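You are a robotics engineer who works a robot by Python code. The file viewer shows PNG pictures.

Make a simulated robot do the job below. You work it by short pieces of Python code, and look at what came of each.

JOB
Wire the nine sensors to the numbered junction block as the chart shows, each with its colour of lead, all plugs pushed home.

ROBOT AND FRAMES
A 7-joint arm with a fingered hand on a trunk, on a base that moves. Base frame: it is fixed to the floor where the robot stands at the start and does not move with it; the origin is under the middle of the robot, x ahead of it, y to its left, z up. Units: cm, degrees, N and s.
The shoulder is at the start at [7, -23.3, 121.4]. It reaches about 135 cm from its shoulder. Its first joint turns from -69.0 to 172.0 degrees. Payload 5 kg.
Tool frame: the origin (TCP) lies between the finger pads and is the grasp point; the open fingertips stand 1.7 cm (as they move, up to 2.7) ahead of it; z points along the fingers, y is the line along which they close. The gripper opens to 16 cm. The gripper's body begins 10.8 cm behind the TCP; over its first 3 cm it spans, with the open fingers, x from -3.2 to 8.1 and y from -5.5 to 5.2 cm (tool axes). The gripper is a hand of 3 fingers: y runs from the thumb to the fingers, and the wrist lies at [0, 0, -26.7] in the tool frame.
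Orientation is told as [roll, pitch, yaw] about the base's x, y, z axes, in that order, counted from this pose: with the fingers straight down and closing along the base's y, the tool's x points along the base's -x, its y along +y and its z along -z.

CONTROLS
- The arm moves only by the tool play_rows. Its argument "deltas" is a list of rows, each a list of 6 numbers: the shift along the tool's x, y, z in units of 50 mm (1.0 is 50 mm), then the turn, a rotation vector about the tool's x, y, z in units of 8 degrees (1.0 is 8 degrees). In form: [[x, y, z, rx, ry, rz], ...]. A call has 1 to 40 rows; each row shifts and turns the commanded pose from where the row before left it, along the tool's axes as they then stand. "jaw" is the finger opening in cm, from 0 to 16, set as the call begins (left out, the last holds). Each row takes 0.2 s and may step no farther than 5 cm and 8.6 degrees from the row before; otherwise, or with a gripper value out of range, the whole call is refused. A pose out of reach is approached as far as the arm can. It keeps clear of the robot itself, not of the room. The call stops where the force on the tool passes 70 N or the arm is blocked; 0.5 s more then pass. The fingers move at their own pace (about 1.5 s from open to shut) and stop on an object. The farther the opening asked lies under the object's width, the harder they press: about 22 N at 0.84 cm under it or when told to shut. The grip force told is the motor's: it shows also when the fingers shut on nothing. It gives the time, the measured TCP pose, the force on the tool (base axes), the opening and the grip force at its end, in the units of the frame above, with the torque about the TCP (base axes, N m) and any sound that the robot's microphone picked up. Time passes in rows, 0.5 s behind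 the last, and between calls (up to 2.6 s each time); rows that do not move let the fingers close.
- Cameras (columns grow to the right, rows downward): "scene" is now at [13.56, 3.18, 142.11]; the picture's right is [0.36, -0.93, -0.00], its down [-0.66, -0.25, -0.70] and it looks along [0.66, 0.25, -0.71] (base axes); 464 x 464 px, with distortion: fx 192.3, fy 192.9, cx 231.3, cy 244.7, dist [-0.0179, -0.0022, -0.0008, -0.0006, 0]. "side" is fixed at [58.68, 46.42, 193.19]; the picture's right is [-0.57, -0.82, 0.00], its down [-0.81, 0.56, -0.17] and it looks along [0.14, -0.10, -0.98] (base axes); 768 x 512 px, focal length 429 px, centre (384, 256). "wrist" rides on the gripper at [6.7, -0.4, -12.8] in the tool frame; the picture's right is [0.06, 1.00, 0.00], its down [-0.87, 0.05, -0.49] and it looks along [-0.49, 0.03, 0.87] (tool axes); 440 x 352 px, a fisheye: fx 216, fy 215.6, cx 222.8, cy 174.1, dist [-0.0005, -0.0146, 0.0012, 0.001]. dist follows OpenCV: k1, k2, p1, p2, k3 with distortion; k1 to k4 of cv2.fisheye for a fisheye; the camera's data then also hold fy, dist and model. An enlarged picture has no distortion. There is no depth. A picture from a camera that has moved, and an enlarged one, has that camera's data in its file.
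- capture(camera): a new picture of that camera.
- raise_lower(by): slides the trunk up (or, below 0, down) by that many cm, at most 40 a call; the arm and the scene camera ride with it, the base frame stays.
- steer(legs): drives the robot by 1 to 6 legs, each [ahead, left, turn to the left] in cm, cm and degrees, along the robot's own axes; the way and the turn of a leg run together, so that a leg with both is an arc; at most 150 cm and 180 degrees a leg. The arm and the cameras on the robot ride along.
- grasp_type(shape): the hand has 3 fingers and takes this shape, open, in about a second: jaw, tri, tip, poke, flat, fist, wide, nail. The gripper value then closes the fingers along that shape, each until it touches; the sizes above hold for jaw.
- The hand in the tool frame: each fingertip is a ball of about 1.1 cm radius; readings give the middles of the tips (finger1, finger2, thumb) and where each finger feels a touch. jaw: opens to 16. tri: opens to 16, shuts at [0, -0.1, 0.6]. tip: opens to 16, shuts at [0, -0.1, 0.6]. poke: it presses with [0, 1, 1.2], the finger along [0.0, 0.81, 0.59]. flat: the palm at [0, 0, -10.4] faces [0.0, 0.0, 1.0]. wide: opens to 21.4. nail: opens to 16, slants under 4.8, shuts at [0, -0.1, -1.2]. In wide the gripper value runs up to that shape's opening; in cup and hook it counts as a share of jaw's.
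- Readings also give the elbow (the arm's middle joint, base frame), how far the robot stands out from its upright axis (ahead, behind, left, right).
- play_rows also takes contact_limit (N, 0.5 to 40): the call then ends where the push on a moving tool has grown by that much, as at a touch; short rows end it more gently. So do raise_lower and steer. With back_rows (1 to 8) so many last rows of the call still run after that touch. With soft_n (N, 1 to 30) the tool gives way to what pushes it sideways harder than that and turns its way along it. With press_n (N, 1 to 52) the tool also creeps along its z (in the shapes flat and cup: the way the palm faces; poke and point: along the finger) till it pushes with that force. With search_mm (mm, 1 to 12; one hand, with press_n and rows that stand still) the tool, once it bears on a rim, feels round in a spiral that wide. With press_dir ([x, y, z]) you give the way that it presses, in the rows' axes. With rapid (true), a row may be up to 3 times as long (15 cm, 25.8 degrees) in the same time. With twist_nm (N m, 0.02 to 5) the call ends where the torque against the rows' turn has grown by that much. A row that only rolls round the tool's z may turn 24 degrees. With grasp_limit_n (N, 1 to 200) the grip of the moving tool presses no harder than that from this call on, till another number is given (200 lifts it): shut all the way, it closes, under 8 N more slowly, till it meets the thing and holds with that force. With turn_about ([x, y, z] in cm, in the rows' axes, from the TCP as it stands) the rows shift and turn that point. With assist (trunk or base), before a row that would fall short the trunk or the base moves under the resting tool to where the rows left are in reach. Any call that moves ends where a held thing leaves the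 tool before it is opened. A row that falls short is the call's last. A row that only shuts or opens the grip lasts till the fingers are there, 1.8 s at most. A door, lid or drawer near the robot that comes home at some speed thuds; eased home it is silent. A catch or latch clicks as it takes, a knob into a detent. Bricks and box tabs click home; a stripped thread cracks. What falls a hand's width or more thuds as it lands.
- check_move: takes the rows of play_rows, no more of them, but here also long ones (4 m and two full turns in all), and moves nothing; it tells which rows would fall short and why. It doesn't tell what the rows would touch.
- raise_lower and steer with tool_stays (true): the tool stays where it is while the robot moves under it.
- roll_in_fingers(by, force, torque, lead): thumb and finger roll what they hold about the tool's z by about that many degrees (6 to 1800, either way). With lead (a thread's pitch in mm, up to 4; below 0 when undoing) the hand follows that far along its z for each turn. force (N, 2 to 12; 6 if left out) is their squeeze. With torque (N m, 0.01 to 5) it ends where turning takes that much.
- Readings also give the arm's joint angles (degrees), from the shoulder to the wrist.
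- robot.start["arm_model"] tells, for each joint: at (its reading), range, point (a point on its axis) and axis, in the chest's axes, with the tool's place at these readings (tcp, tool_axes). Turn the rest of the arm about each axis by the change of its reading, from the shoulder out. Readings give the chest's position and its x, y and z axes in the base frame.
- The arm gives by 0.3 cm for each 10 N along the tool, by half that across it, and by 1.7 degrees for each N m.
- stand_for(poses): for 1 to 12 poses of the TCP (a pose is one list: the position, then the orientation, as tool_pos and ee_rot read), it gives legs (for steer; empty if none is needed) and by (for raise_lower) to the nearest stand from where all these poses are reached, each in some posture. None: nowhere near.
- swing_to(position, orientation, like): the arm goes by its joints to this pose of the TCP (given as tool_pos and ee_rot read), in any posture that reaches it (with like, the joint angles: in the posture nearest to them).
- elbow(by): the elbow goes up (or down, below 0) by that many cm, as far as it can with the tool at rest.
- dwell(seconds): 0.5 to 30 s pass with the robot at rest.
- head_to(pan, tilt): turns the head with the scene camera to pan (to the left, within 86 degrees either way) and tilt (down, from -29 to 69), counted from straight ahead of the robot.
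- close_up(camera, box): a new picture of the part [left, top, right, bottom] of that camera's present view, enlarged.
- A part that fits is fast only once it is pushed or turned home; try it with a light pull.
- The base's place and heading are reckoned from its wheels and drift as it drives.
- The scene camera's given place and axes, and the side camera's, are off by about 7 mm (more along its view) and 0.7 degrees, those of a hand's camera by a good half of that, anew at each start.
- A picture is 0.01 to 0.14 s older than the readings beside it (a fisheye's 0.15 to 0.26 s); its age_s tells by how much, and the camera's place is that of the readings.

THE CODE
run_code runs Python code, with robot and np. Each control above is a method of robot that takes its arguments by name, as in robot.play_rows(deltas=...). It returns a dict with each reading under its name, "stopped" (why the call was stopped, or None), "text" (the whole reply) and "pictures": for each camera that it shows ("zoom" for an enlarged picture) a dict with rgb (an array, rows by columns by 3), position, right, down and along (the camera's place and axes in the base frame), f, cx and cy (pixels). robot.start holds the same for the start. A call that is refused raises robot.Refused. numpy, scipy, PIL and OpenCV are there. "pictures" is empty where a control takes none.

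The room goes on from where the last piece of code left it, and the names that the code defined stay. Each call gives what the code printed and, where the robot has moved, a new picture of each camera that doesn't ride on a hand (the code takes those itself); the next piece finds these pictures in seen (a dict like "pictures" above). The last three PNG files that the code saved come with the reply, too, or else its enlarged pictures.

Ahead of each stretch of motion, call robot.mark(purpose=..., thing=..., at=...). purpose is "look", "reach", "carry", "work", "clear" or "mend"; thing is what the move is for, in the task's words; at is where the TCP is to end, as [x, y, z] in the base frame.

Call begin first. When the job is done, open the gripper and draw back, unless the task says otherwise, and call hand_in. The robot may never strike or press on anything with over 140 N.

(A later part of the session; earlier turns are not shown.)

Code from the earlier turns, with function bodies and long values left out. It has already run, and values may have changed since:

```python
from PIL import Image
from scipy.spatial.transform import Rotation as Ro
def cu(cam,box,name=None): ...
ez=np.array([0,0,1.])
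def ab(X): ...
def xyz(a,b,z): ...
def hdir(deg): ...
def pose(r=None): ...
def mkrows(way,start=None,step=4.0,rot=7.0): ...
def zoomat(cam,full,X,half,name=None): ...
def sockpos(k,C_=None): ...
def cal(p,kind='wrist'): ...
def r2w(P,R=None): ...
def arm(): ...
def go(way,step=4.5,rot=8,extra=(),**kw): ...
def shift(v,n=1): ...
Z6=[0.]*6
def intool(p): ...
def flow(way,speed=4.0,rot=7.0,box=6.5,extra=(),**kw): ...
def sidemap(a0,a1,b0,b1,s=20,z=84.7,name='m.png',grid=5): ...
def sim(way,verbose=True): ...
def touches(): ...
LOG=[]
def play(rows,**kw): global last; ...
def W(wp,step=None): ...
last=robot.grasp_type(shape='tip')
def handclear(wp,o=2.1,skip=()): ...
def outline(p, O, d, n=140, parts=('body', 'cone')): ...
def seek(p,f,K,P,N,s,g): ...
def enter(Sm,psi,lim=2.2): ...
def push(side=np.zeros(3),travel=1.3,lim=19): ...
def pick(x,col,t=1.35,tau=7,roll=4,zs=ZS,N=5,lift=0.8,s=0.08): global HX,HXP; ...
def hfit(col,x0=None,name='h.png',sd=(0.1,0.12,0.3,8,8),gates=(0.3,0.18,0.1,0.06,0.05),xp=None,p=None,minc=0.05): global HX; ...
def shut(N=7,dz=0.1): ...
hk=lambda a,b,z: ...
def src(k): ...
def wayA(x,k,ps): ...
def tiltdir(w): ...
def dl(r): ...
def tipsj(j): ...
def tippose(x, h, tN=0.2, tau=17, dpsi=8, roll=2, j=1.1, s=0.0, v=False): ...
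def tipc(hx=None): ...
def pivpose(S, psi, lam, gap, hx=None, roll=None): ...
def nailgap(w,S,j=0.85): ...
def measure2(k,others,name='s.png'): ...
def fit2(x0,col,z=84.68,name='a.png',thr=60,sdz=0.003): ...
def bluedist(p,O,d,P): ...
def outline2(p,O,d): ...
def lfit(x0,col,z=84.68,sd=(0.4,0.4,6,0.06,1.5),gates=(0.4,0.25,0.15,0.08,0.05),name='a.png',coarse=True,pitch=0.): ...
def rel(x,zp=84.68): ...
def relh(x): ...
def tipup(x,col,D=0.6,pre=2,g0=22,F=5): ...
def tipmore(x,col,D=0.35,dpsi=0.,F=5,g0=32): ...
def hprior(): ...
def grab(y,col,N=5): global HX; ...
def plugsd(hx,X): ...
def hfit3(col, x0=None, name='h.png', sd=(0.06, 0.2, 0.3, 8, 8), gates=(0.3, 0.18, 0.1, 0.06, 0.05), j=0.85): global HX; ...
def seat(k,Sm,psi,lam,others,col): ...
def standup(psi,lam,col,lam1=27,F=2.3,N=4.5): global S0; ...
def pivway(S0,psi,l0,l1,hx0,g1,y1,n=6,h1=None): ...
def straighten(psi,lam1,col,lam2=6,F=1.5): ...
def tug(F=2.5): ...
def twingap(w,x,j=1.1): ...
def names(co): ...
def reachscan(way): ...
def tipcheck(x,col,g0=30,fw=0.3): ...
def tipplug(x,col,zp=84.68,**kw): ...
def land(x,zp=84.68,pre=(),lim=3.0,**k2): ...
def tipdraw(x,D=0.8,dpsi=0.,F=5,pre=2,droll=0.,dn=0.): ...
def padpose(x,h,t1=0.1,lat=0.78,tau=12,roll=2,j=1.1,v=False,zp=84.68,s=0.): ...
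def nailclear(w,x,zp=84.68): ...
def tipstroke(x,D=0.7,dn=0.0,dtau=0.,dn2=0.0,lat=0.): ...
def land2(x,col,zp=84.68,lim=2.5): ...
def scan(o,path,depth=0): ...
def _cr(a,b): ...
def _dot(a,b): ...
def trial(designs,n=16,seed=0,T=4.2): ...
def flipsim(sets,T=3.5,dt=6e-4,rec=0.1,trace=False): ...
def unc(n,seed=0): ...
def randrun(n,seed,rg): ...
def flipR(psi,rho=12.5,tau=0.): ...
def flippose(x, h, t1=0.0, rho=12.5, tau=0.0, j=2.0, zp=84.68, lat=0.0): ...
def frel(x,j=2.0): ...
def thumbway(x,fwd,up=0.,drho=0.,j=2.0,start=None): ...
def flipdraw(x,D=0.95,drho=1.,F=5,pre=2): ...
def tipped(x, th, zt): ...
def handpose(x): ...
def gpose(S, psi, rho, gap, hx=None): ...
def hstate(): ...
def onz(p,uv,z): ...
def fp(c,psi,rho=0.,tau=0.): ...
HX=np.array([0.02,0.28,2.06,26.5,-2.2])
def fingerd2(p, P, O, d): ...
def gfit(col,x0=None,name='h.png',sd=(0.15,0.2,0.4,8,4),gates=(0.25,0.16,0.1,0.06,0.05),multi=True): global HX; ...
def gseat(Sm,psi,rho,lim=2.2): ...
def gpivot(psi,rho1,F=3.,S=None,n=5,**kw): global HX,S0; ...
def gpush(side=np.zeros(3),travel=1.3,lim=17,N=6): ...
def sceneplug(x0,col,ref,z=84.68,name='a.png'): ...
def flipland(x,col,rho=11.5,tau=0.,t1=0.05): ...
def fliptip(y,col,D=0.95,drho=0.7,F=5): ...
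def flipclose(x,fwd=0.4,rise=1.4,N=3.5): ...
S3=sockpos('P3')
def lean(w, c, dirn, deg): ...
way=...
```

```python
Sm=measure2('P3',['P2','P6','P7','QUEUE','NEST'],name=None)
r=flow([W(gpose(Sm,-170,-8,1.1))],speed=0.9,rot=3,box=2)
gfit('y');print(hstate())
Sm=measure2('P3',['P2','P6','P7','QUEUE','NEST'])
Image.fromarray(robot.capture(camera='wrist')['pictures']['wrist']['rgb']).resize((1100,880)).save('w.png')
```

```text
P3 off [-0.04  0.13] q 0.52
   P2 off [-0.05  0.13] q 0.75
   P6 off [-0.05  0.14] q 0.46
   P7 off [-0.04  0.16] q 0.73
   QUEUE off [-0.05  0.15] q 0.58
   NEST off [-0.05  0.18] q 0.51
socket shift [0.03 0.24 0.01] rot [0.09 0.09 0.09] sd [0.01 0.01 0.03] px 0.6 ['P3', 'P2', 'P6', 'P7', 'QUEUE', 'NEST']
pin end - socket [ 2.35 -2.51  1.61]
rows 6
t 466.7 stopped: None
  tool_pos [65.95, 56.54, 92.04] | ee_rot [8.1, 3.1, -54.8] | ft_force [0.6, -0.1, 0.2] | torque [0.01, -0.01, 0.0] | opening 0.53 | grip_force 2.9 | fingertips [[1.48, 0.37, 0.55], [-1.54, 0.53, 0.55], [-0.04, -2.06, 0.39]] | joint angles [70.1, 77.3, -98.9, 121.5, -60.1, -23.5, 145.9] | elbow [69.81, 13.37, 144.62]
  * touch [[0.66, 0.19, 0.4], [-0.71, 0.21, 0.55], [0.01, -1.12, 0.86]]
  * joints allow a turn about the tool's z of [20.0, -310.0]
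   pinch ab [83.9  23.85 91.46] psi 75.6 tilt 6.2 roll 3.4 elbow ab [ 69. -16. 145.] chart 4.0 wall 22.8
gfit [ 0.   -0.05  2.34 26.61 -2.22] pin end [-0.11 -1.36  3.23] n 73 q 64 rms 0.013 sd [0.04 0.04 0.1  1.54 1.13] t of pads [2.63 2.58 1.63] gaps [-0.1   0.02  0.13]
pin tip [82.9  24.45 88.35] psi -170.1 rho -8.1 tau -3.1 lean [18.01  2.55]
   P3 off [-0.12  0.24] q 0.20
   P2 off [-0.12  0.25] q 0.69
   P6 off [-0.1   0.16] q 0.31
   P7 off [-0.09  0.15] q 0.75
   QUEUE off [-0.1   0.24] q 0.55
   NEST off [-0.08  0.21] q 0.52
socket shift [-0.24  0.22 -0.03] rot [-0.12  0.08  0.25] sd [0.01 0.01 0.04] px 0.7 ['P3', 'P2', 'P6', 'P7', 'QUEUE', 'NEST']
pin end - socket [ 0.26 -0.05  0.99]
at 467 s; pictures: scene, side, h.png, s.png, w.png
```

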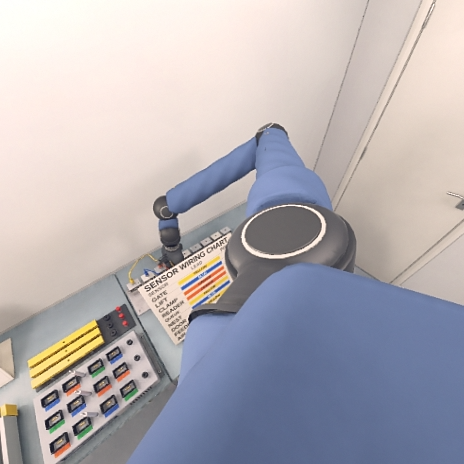

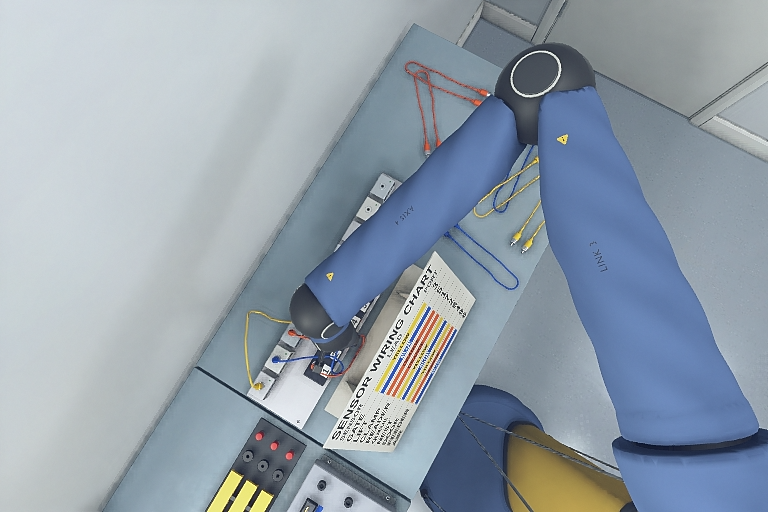

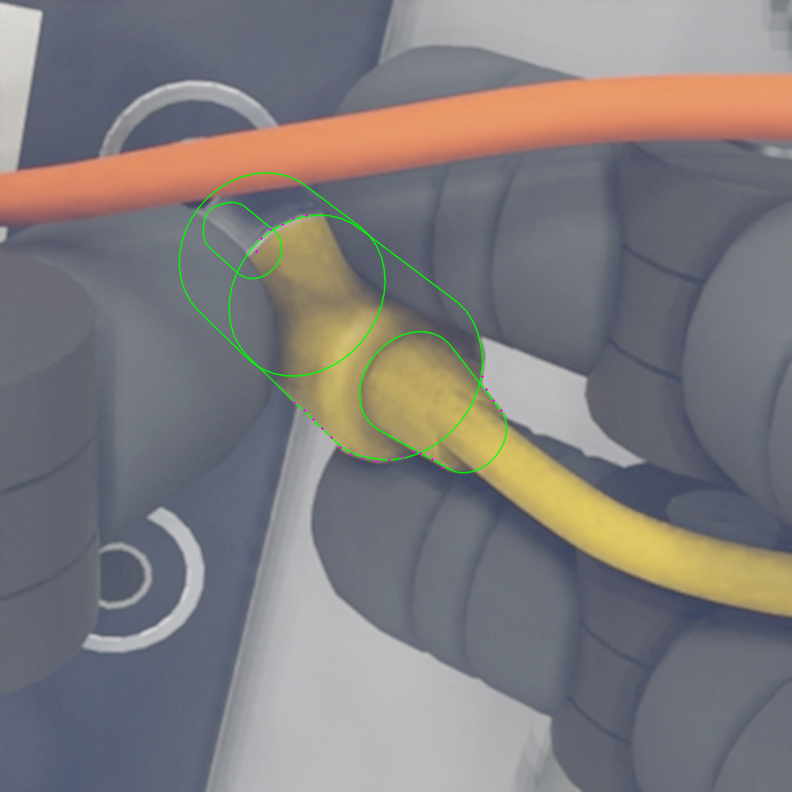

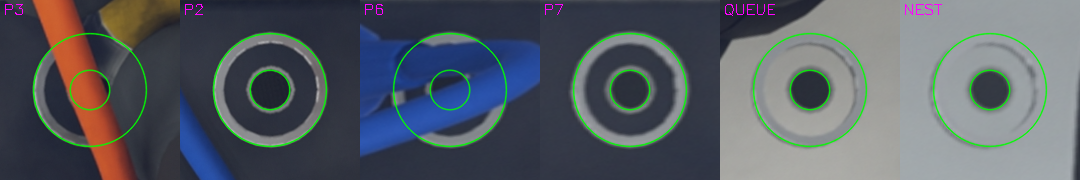

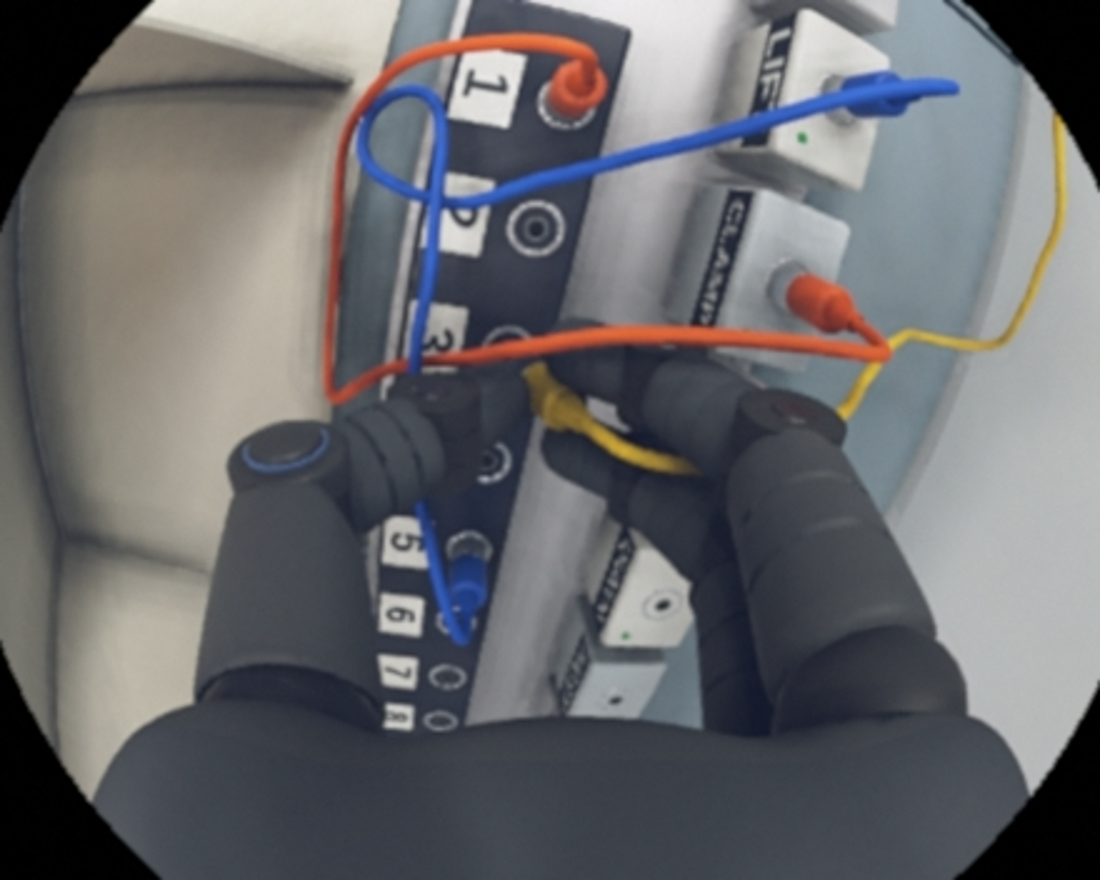

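```python
robot.mark(purpose='work',thing='yellow plug into port 3',at=[float(v) for v in W(gpose(Sm,-170,-8,-0.9))[0]])
e=gseat(Sm,-170,-8);cu('wrist',[183,123,268,208],'a.png')
if np.hypot(e[0],e[1])<0.2 and e[2]<0.2:
    hx=gpivot(-170,-9,3.,S=Sm+0.05*hdir(-170),n=6);gfit('y',x0=hx,sd=(0.15,0.2,0.3,10,4));print(hstate(),ab(Sm),arm())
```

```text
t 469.0 stopped: stopped in row 9: the force on the tool changed by as much as was asked; the commanded pose now lies on the row's line, as far along as the tool got
  tool_pos [65.77, 56.49, 90.87] | ee_rot [7.8, 2.5, -55.3] | ft_force [-0.1, -0.7, 0.2] | torque [0.0, 0.01, 0.03] | opening 0.53 | grip_force 3.9 | fingertips [[1.48, 0.37, 0.55], [-1.54, 0.53, 0.55], [-0.01, -2.03, 0.41]] | joint angles [69.2, 76.4, -99.2, 121.0, -59.8, -24.6, 146.6] | elbow [69.98, 14.27, 143.62]
  * touch [[0.67, 0.2, 0.42], [-0.66, 0.26, 0.52], [0.0, -1.06, 0.9]]
  * joints allow a turn about the tool's z of [20.0, -320.0]
  * stopped in row 9 the force on the tool changed by as much as was asked; the commanded pose now lies on the row's line, as far along as the tool got
   pinch ab [83.71 23.87 90.3 ] psi 75.1 tilt 5.5 roll 3.3 elbow ab [ 70. -16. 144.] chart 3.6 wall 22.9
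pin tip - socket [ 0.07 -0.05 -0.18] force [-0.39 -0.59  0.2 ]
pivot stopped in row 7: the held thing left the tool; the commanded pose is now the measured one [0.71 0.11 0.  ] 0.3 None
gfit [-0.04  0.16  2.06  9.7  -3.32] pin end [-0.19 -0.29  3.22] n 62 q 56 rms 0.009 sd [0.04 0.02 0.1  1.09 1.73] t of pads [2.27 2.06 1.91] gaps [-0.1  -0.07  0.22]
pin tip [82.76 24.42 87.07] psi -170.5 rho -8.8 tau -2.1 lean [0.68 1.36] [82.64 24.5  87.36] elbow ab [ 69. -16. 144.] chart 2.1 wall 24.2
at 471 s; pictures: scene, side, a.png, h.png
```

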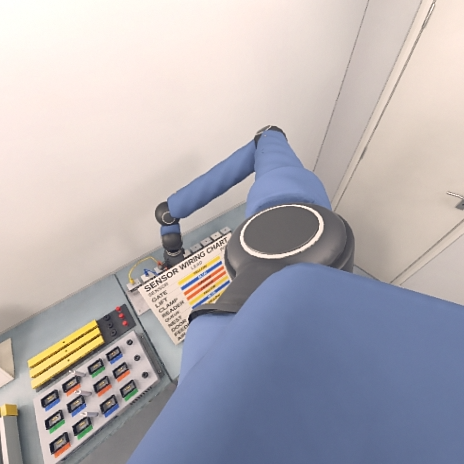

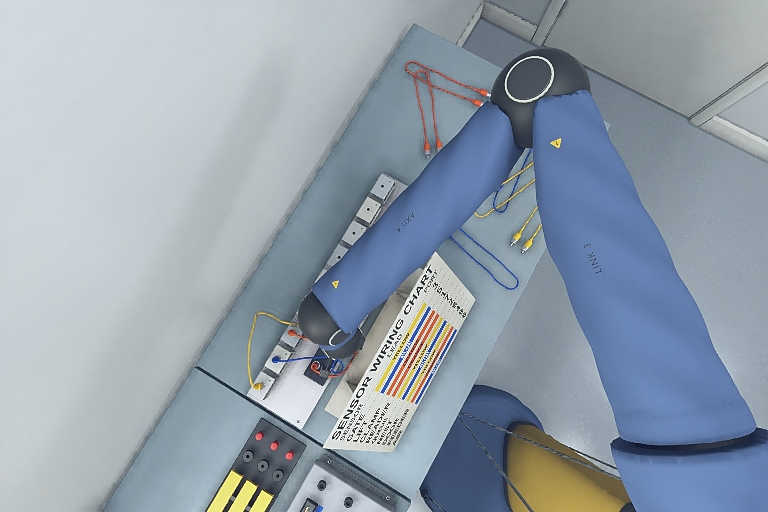

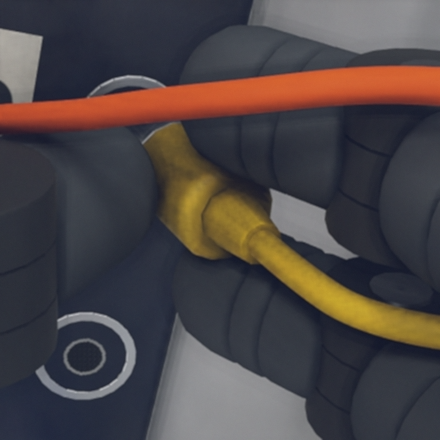

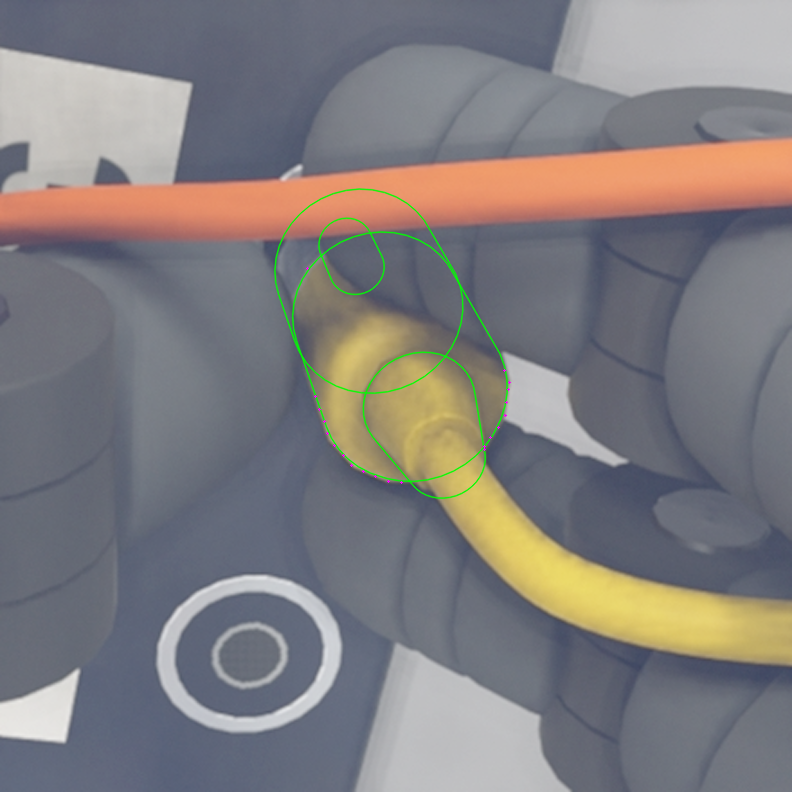

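```python
print(last['fingertips'],last.get('touch'),last['grip_force'])
def gpush(side=np.zeros(3),travel=1.3,lim=17,N=6):
    P0=pose()[0].copy();r=play(shift(side-travel*ez,7),jaw=0,grasp_limit_n=N,contact_limit=lim)
    print('push: heard',r.get('heard'),'stopped',r['stopped'] and r['stopped'][:60],'force',ab(np.array(r['ft_force'])),'down %.2f'%(P0[2]-pose()[0][2]),'opening',r['opening'],r['fingertips'],r.get('touch'));return 'snap' in r['text']
ok=gpush(travel=1.2);gfit('y');print(hstate())
if ok: tug()
```

```text
[[1.48, 0.27, 0.5], [-1.56, 0.39, 0.55], [0.03, -1.82, 0.42]] [[0.73, 0.15, 0.36], [-0.74, 0.2, 0.53], None] 3.1
push: heard None stopped None force [ 0.13 -1.61  7.  ] down 0.70 opening 0.0 [[1.44, -0.03, 0.5], [-1.48, 0.04, 0.48], [0.0, -1.59, 0.29]] [[0.74, 0.18, 0.3], [-0.76, 0.07, 0.78], [0.05, -0.58, 0.55]]
gfit [-0.    0.28  1.36 16.94 -4.41] pin end [-0.16 -0.29  2.47] n 58 q 49 rms 0.017 sd [0.05 0.04 0.13 2.1  2.41] t of pads [1.48 1.29 1.11] gaps [-0.13 -0.11  0.12]
pin tip [82.69 24.45 87.11] psi -170.5 rho -8.8 tau -1.9 lean [7.53 3.87]
at 473 s; pictures: scene, side, h.png
```

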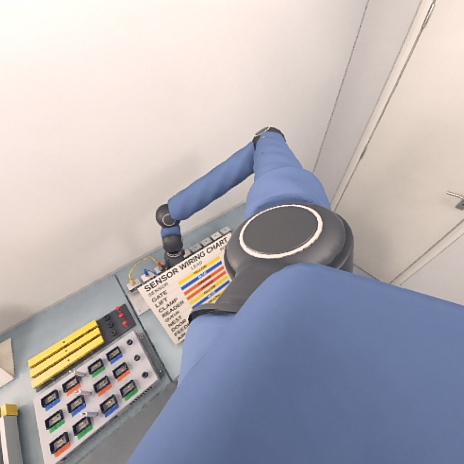

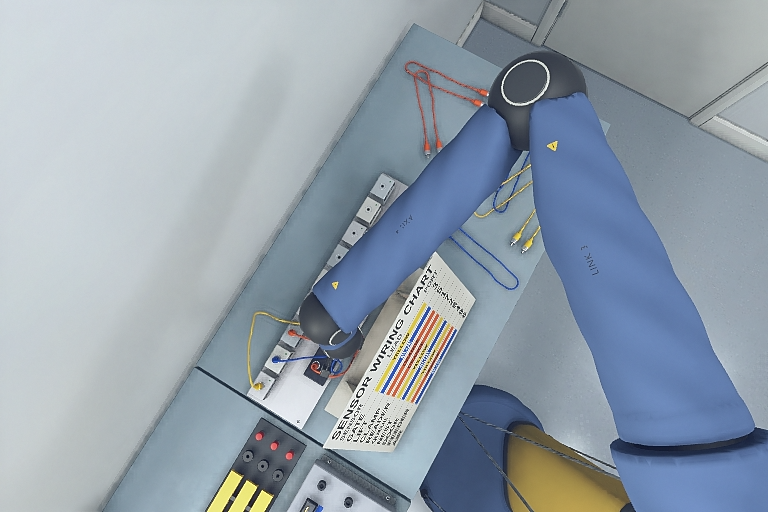

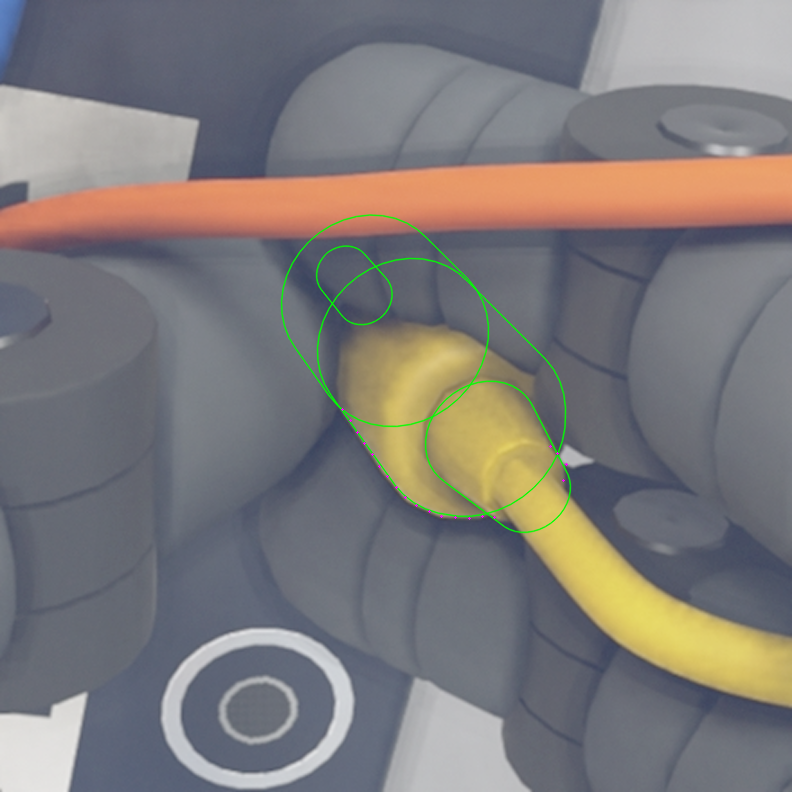

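```python
def hpose(S,psi,rho,tau,hx,dz=0.):
    # hand at (psi,rho,tau); the plug's crossing point with z=0.6 upright over the pin tip S
    R=flipR(psi,rho,tau);return S+(hx[2]+0.9+dz)*ez-R@np.array([hx[0],hx[1],0.6]),R
P,R=r2w(*pose());S0=P+R@tipc()-0.3*ez;hx=HX.copy();hx[2]+=0.03
w1=hpose(S0,-170.5,13,-9,hx);print(np.round(sim([w1]),1),handclear((w1[0]-0.6*ez,w1[1]),-0.9))
robot.mark(purpose='mend',thing='yellow plug into port 3',at=[float(v) for v in W(w1)[0]])
way=[]
c0=P+R@np.array([HX[0],HX[1],0.6]);c1=S0+(hx[2]+0.9)*ez
for s in np.linspace(0,1,7)[1:]:
    Rr=flipR(-170.5,-8.8+21.8*s,-1.9-7.1*s);way.append((c0+(c1-c0)*min(1,1.5*s)-Rr@np.array([HX[0],HX[1],0.6]),Rr))
r=play(mkrows([W(w,0.4) for w in way],step=0.4,rot=4.5),press_n=4,press_dir=tiltdir(way[3]));print(r['stopped'],ab(np.array(r['ft_force'])),r['opening'],r['fingertips'],r.get('touch'),r.get('heard'))
d_=way[-1][1].T@(-ez);hx[3]=np.degrees(np.arctan2(-d_[1],d_[2]));hx[4]=np.degrees(np.arcsin(d_[0]));print(hx)
gfit('y',x0=hx,sd=(0.1,0.15,0.2,8,6));print(hstate(),ab(S0))
```

```text
[83. 24. 90.] [ 70.  72. -98. 108. -67.   2. 140.] m 17 chart 5.1 wall 14.1
[16.8  5.1 14.1  0. ] sens 0.8 block 0.1 wall 17.6 table 3.6 plug 2.1 CLAMP
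None [ 2.21 -2.36  2.4 ] 0.0 [[1.44, -0.03, 0.5], [-1.52, 0.01, 0.36], [0.0, -1.59, 0.29]] [[0.81, 0.28, 0.16], [-0.85, 0.41, 0.79], [-0.01, -0.65, 0.31]] None
[ -0.     0.28   1.39 -13.    -9.  ]
gfit [-0.05  0.24  1.29  3.36 -8.13] pin end [-0.32  0.14  2.47] n 54 q 49 rms 0.008 sd [0.05 0.06 0.14 2.67 3.13] t of pads [1.58 1.31 1.5 ] gaps [-0.12 -0.1   0.09]
pin tip [82.29 24.34 86.9 ] psi -168.5 rho 12.7 tau -8.9 lean [15.74  2.18] [82.69 24.45 87.11]
at 475 s; pictures: scene, side, h.png
```

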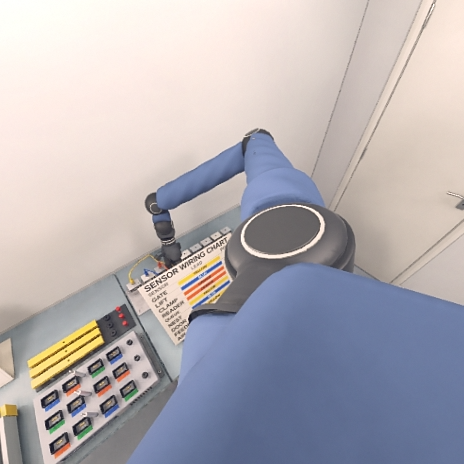

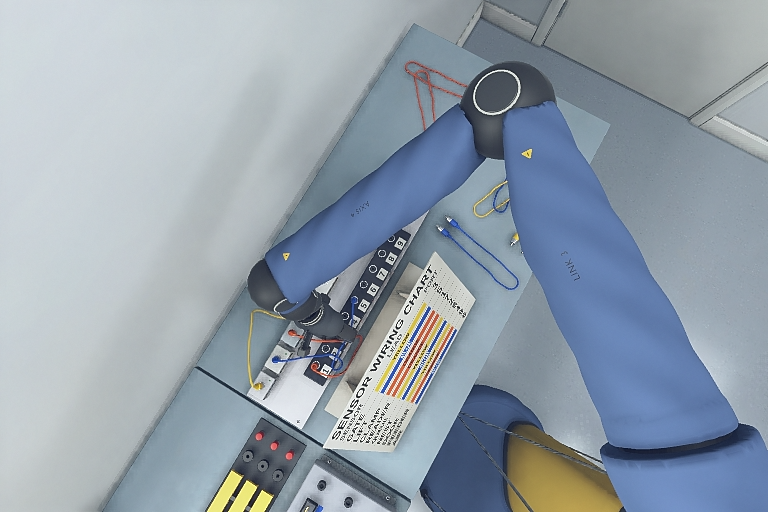

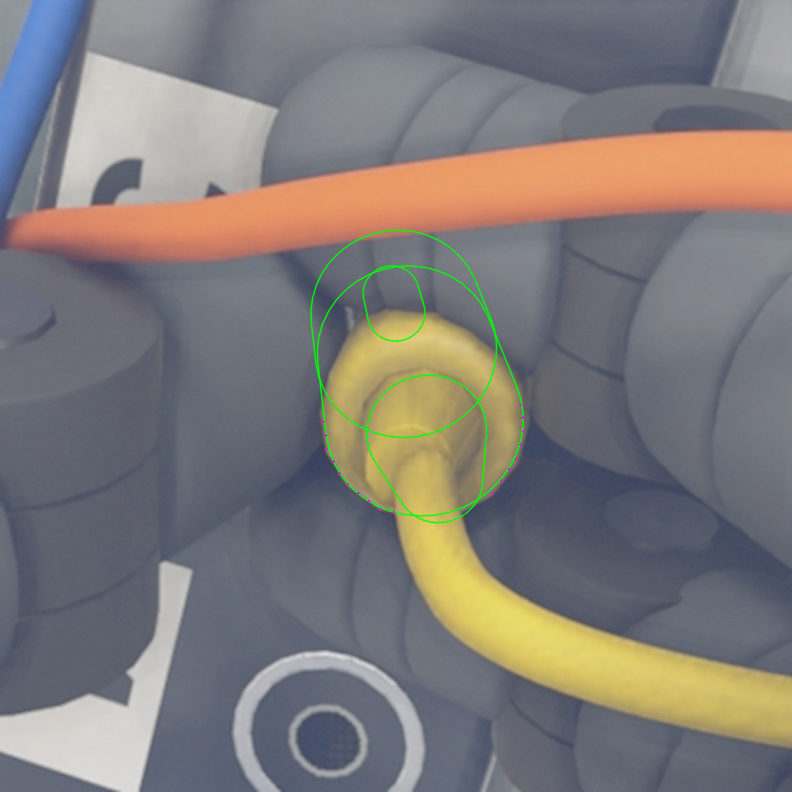

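```python
ok=gpush(xyz(0.1,-0.05,0),1.05,lim=12,N=9);touches()
cu('wrist',[183,123,268,208],'h.png');print(last['text'])
```

```text
push: heard None stopped None force [-0.7  -0.56  9.7 ] down 0.64 opening 0.0 [[1.39, -0.17, 0.48], [-1.43, -0.43, 0.35], [-0.09, -1.32, 0.25]] [[0.79, 0.11, 0.03], [-1.08, -0.17, 0.55], [0.01, -0.57, 0.33]]
   touch [array([82.59, 25.17, 89.09]), array([82.5 , 23.36, 88.36]), array([81.99, 24.31, 88.83])] tips [array([82.11, 25.75, 88.81]), array([82.36, 22.94, 88.56]), array([81.31, 24.06, 89.06])]
time: 476.4
tool_pos: [64.95, 55.9, 89.02]
ee_rot: [-13.1, 9.0, -55.6]
ft_force: [-0.4, -0.8, 9.7]
torque: [-0.07, 0.01, -0.01]
opening: 0.0
grip_force: 8.8
shape: tip
fingertips: [[1.39, -0.17, 0.48], [-1.43, -0.43, 0.35], [-0.09, -1.32, 0.25]]
touch: [[0.79, 0.11, 0.03], [-1.08, -0.17, 0.55], [0.01, -0.57, 0.33]]
joint angles: [68.6, 72.2, -97.2, 107.4, -66.7, 1.2, 139.6]
elbow: [71.07, 18.01, 142.32]
joints allow a turn about the tool's z of: [30.0, -310.0]
trunk travel left (down, up): [-89.4, 4.6]
robot x, y, heading: [-4.75, 42.78, 52.3]
stands out: [65.7, 28.0, 28.0, 85.0]
chest position: [-3.84, 42.98, 150.25]
chest axes: [[0.6097, 0.7927, -0.0025], [-0.7926, 0.6097, 0.0054], [0.0058, -0.0014, 1.0]]
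head pan, tilt: [-67.9, 47.9]
at 476 s; pictures: scene, side, h.png
```

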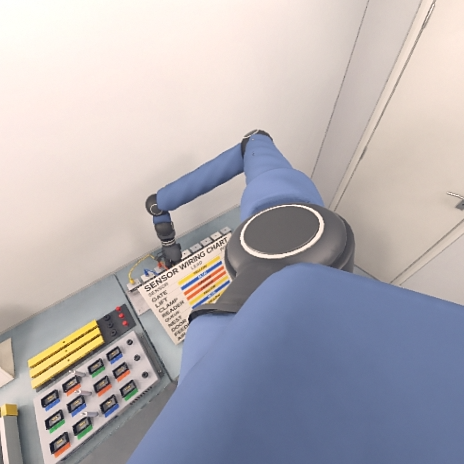

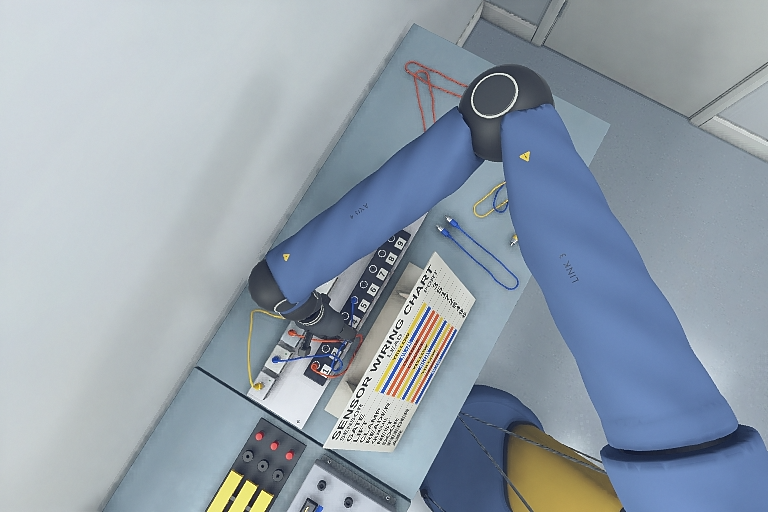

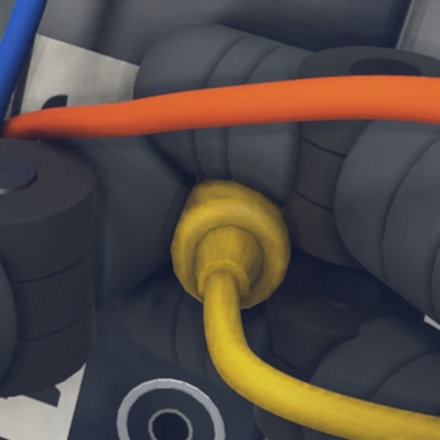

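```python
p=intool(cu('wrist',[183,123,268,208]));P,R=r2w(*pose())
def ray(p,uv): v=p['along']+p['right']*(uv[0]-p['cx'])/p['f']+p['down']*(uv[1]-p['cy'])/p['f'];return v/np.linalg.norm(v)
for uv,nm in (((230.5,252),'rear face'),((222,283),'cone top')):
    v=R@ray(p,uv);c=P+R@p['position']
    print(nm,[(z,ab(c+v*(z-c[2])/v[2])[:2]) for z in ((90.35,90.65,90.95) if nm=='rear face' else (91.35,91.65,91.95))])
gfit('y',x0=[0,0.45,0.9,-10,-12],sd=(0.1,0.15,0.3,6,5));print(hstate())
Sm2=measure2('P3',['P4','P6','P7','QUEUE','NEST','P2'],name='s.png')
```

```text
rear face [(90.35, array([83.19, 24.45])), (90.65, array([83.22, 24.56])), (90.95, array([83.25, 24.68]))]
cone top [(91.35, array([83.3 , 24.42])), (91.65, array([83.33, 24.55])), (91.95, array([83.36, 24.67]))]
gfit [ -0.16   0.3    0.55  -1.46 -10.83] pin end [-0.38  0.33  1.73] n 69 q 63 rms 0.009 sd [0.06 0.06 0.15 1.56 2.14] t of pads [0.97 0.58 0.95] gaps [-0.04 -0.12 -0.15]
pin tip [82.56 24.27 86.92] psi -168.4 rho 12.9 tau -9.0 lean [10.86  3.86]
   P3 off [0.26 0.6 ] q 0.08
   P4 off [0.01 0.14] q 0.70
   P6 off [0.01 0.22] q 0.49
   P7 off [0.02 0.32] q 0.12
   QUEUE off [-0.34  0.06] q 0.11
   NEST off [0.21 0.27] q 0.01
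   P2 off [-0.    0.06] q 0.78
socket shift [-0.14  0.1  -0.11] rot [0.06 0.03 0.12] sd [0.01 0.01 0.04] px 0.4 ['P4', 'P6', 'P2']
pin end - socket [-0.17 -0.1  -0.36]
at 476 s; pictures: h.png, s.png
```

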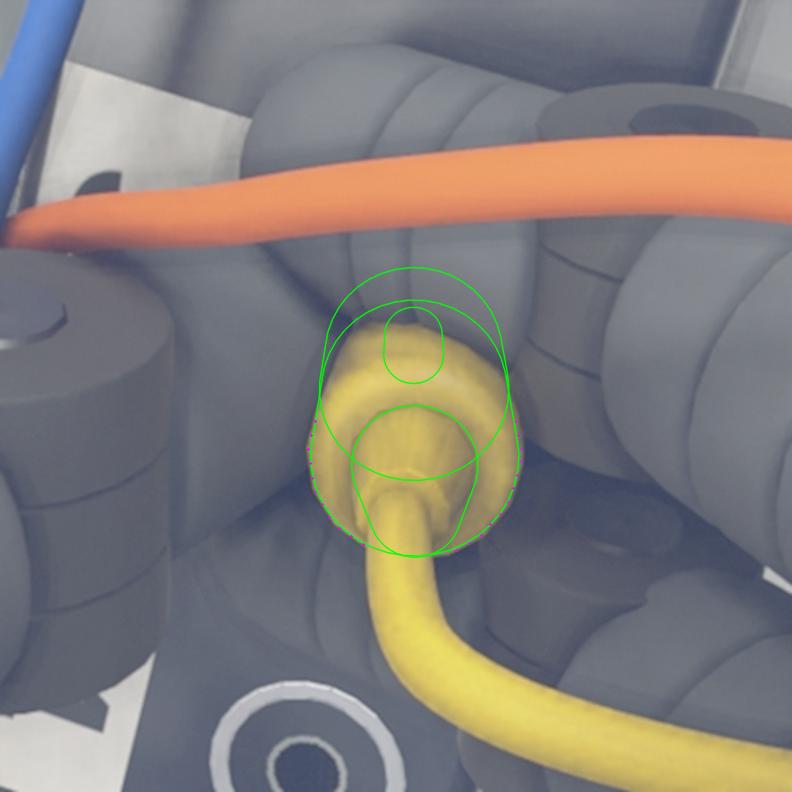

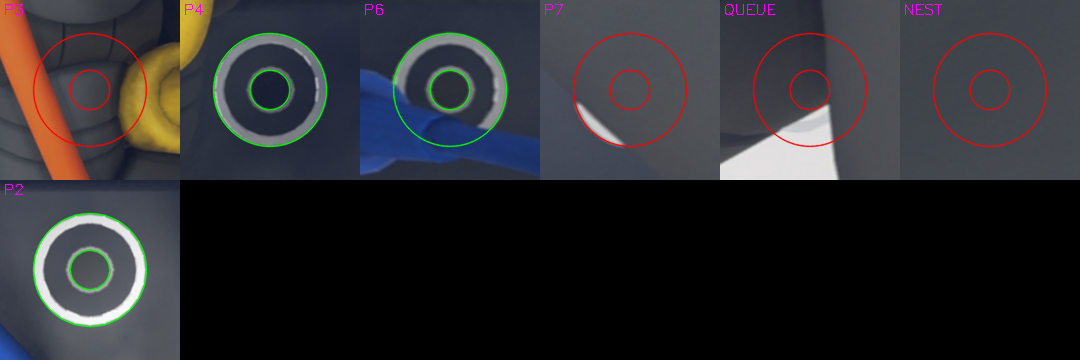

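```python
print(ab(sockpos('READER')),ab(sockpos('QUEUE')),ab(sockpos('NEST')))
wayA=[fp((83.5,23.4,91.3),-168,6,-6),fp((85.5,21,93.8),-165,0,-2),fp((88.5,18.5,97.8),-148,0,2)]
wayB=[fp((93,15.5,97.8),-108,2,8),fp((94.2,14.3,94.8),-90,3,10)]
print(np.round(sim(wayA+wayB),1))
for w_ in wayA: print(handclear(w_,0))
for w_ in wayB: print(handclear(w_,8))
print([ (r['opening'],r['fingertips']) for r in LOG if r['opening']>2.45][:3], robot.start['fingertips'],robot.start['opening'])
```

```text
[91.19 22.29 90.02] [91.21 15.29 90.02] [91.24  8.29 90.02]
    [83. 23. 92.] [ 71.  75. -97. 113. -68.  -6. 141.] m 16 chart 8.4 wall 16.6
    [85. 21. 94.] [ 73.  78. -96. 116. -69. -12. 139.] m 15 chart 8.3 wall 17.9
    [88. 18. 98.] [ 77.  78. -95. 115. -76. -12. 122.] m 8 chart 9.2 wall 15.9
    [93. 15. 98.] [ 78.  79. -96. 112. -74. -18.  78.] m 8 chart 11.5 wall 14.3
    [94. 14. 95.] [ 75.  80. -98. 111. -67. -21.  56.] m 12 chart 13.9 wall 14.3
[ 8.   8.3 14.3  0. ]
sens 2.2 block 2.7 wall 20.1 table 6.1 plug 2.9 CLAMP
sens 3.5 block 5.4 wall 19.1 table 8.8 plug 4.2 P5
sens 6.8 block 9.8 wall 16.4 table 12.8 plug 5.8 P5
sens 6.4 block 11.6 wall 13.9 table 12.5 plug 6.8 CLAMP
sens 3.3 block 9.8 wall 14.6 table 9.4 plug 7.0 CLAMP
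[(2.49, [[1.54, 2.3, -1.23], [-1.49, 2.18, -1.18], [-0.04, -2.47, -1.25]])] [[1.51, 9.03, 0.73], [-1.51, 8.97, 0.7], [0.0, -9.2, 0.42]] 15.97
at 476 s; pictures: none, as the robot has not moved
```

```python
robot.mark(purpose='mend',thing='yellow plug jammed between the fingers',at=[float(v) for v in W(wayB[-1])[0]])
P,R=r2w(*pose())
r=flow([W((P+0.9*ez,R),0.6),W(wayA[0],1.2),W(wayA[1],2),W(wayA[2],2.5)],rot=6,box=2.5,grasp_limit_n=4)
r=flow([W(w_) for w_ in wayB],speed=2.2,rot=7.5,box=2.5,jaw=8)
touches()
Image.fromarray(robot.capture(camera='wrist')['pictures']['wrist']['rgb']).resize((1100,880)).save('w.png')
sc=cal(robot.capture(camera='scene')['pictures']['scene'],'scene');zoomat('scene',sc,xyz(94,17,93),24,'b.png');
```

```text
rows 11
t 478.9 stopped: stopped in row 11: the held thing left the tool; the commanded pose is now the measured one
  tool_pos [71.97, 53.05, 97.45] | ee_rot [0.3, -0.9, -36.2] | ft_force [-0.3, -0.5, -0.9] | torque [-0.04, -0.01, -0.04] | opening 0.07 | grip_force 4.1 | fingertips [[1.47, 0.36, 0.52], [-1.43, 0.28, 0.52], [0.01, -1.42, 0.42]] | joint angles [73.8, 78.5, -93.4, 115.5, -74.1, -12.2, 124.2] | elbow [69.81, 12.57, 146.24]
  * touch [[0.77, 0.92, 0.43], [-0.6, 0.85, 0.13], None]
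  * joints allow a turn about the tool's z of [50.0, -290.0]
  * stopped in row 11 the held thing left the tool; the commanded pose is now the measured one
   pinch ab [88.06 18.15 96.93] psi 94.4 tilt -0.7 roll -2.1 elbow ab [ 69. -17. 146.] chart 10.2 wall 16.5
rows 11
t 481.6 stopped: None
  tool_pos [79.77, 51.3, 95.22] | ee_rot [-3.0, -9.7, 24.6] | ft_force [0.3, -0.2, -0.2] | torque [-0.02, 0.03, -0.04] | opening 7.9 | grip_force 0.1 | fingertips [[1.51, 4.85, 0.73], [-1.49, 4.93, 0.62], [-0.05, -5.2, 0.52]] | joint angles [75.2, 80.4, -97.9, 111.2, -66.8, -20.4, 56.3] | elbow [68.98, 10.79, 146.71]
  * touch [[0.86, 5.29, 0.27], [-0.55, 5.2, 0.18], None]
  * joints allow a turn about the tool's z of [110.0, -220.0]
   pinch ab [94.94 13.84 94.83] psi 154.6 tilt -10.1 roll -1.4 elbow ab [ 67. -18. 147.] chart 13.8 wall 14.4
   touch [array([93.4 , 19.24, 94.54]), array([94.77, 19.15, 94.87]), None] tips [array([92.83, 18.78, 94.  ]), array([95.77, 18.86, 94.61]), array([94.2 ,  8.75, 94.98])]
at 482 s; pictures: scene, side, w.png, b.png
```

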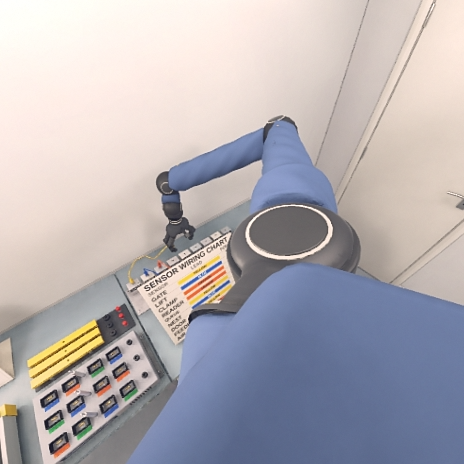

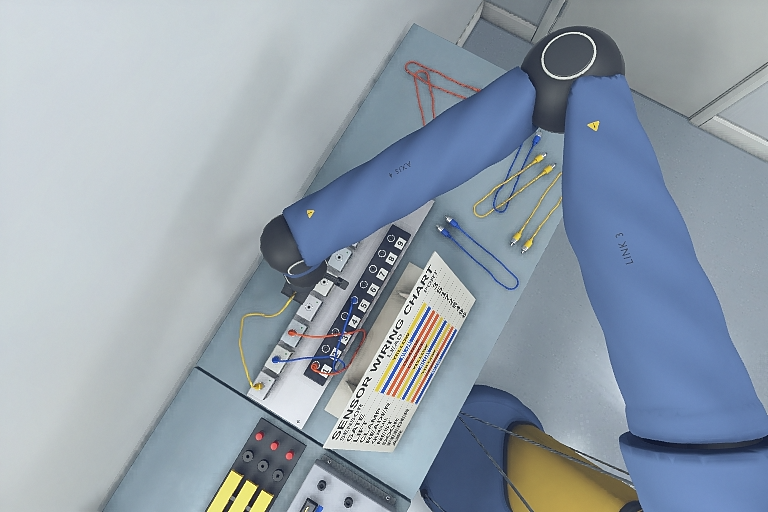

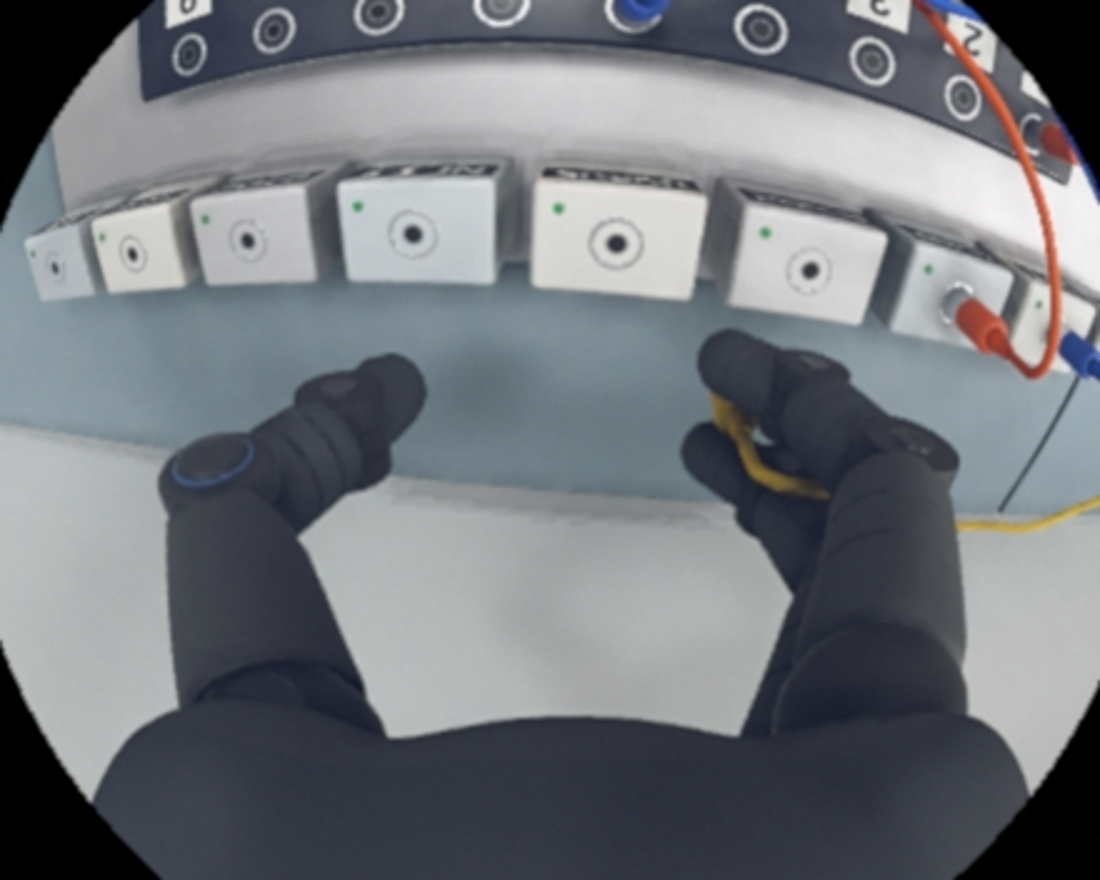

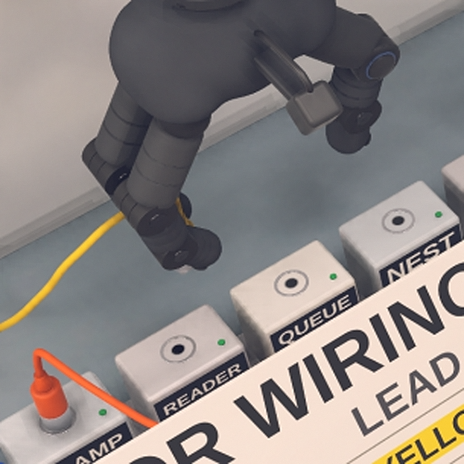

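```python
Sq=measure2('QUEUE',['READER','NEST','DOOR','P4','P6'],name=None)
P,R=r2w(*pose());f1=P+R@np.array([1.5,4.9,0.67]);tgt=Sq+xyz(1.45,3.55,0.45);print(ab(f1),ab(tgt))
d=tgt-f1
r=go([W((P+d+1.0*ez,R),1.0),W((P+d,R),0.25)],contact_limit=2.5);touches()
zoomat('scene',sc,xyz(94,17,91),20,'b.png');cu('wrist',[250,90,360,200],'a.png');
```

```text
QUEUE off [-0.13  0.28] q 0.67
   READER off [-0.12  0.26] q 0.60
   NEST off [-0.14  0.31] q 0.58
   DOOR off [-0.16  0.35] q 0.54
   P4 off [-0.1   0.29] q 0.76
socket shift [-0.27  0.12 -0.02] rot [-0.09  0.08 -0.03] sd [0.01 0.01 0.02] px 0.5 ['QUEUE', 'READER', 'NEST', 'DOOR', 'P4']
pin end - socket [ 3.85 -1.2   3.26]
[92.83 18.84 94.05] [92.4  18.96 90.45]
t 484.2 stopped: stopped in row 7: the force on the tool changed by as much as was asked; the commanded pose now lies on the row's line, as far along as the tool got
  tool_pos [79.34, 51.26, 92.09] | ee_rot [-2.8, -9.7, 24.6] | ft_force [1.1, -0.6, 1.7] | torque [0.02, 0.05, -0.02] | opening 7.91 | grip_force 0.0 | fingertips [[1.51, 4.85, 0.73], [-1.47, 5.03, 0.64], [-0.05, -5.2, 0.52]] | joint angles [72.3, 79.5, -98.5, 110.1, -63.2, -21.7, 55.5] | elbow [69.15, 11.63, 145.38]
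  * touch [[1.38, 5.29, 0.8], [-0.64, 5.14, 0.24], None]
  * joints allow a turn about the tool's z of [110.0, -220.0]
  * stopped in row 7 the force on the tool changed by as much as was asked; the commanded pose now lies on the row's line, as far along as the tool got
   pinch ab [94.53 13.99 91.7 ] psi 154.7 tilt -10.0 roll -1.2 elbow ab [ 68. -18. 145.] chart 12.8 wall 14.9
   touch [array([92.57, 19.37, 90.82]), array([94.46, 19.24, 91.71]), None] tips [array([92.42, 18.93, 90.88]), array([95.34, 19.1 , 91.47]), array([93.79,  8.9 , 91.84])]
at 484 s; pictures: scene, side, b.png, a.png
```

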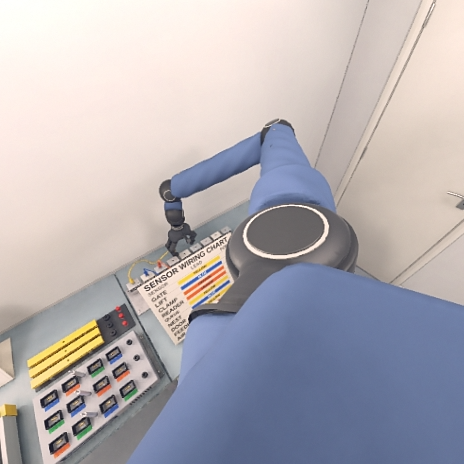

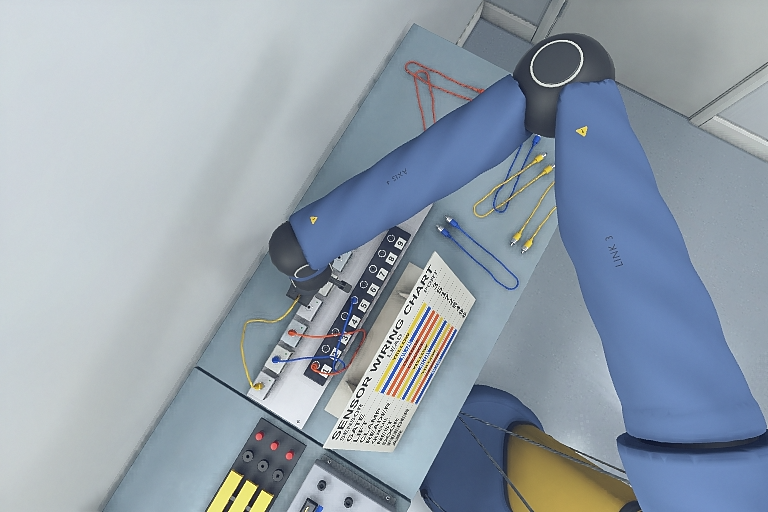

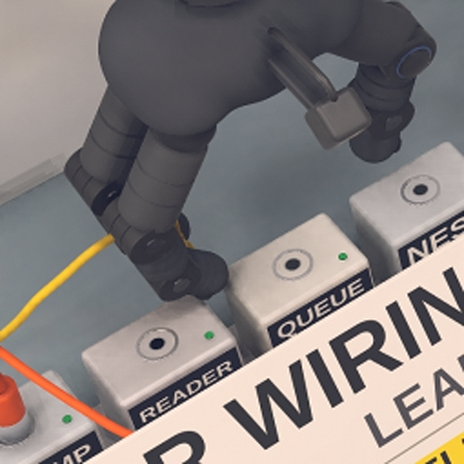

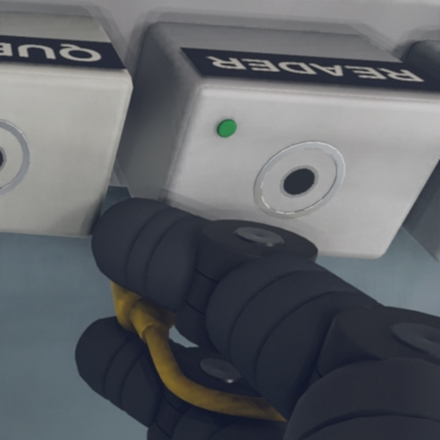

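```python
r=play(shift(xyz(0,-0.15,-0.15),1)+[Z6]*7,jaw=0.3,grasp_limit_n=10);print(r['text']);touches()
zoomat('scene',sc,xyz(94,16,90),22,'b.png');cu('wrist',[190,90,340,240],'a.png');
```

```text
time: 486.4
tool_pos: [79.25, 51.24, 91.86]
ee_rot: [-2.6, -10.0, 24.7]
ft_force: [-0.5, 1.0, 3.5]
mean force: [-1.05, 2.06, 2.51]
torque: [0.14, 0.12, -0.01]
opening: 2.98
grip_force: 0.1
shape: tip
fingertips: [[1.63, 4.46, 0.76], [-1.44, 2.32, 0.58], [-0.07, -1.94, 0.51]]
touch: [[1.64, 4.24, 1.55], -, -]
joint angles: [72.1, 79.6, -98.5, 110.1, -62.7, -21.9, 55.3]
elbow: [69.09, 11.58, 145.44]
joints allow a turn about the tool's z of: [110.0, -220.0]
trunk travel left (down, up): [-89.2, 4.8]
robot x, y, heading: [-4.74, 42.78, 52.3]
stands out: [63.0, 28.0, 28.0, 87.1]
chest position: [-3.8, 42.82, 150.14]
chest axes: [[0.6097, 0.7926, -0.0025], [-0.7926, 0.6097, 0.0059], [0.0062, -0.0016, 1.0]]
head pan, tilt: [-67.9, 47.9]
   touch [array([92.33, 18.31, 89.86]), None, None] tips [array([92.21, 18.56, 90.63]), array([95.18, 16.42, 91.44]), array([93.77, 12.18, 91.46])]
at 487 s; pictures: scene, side, b.png, a.png
```

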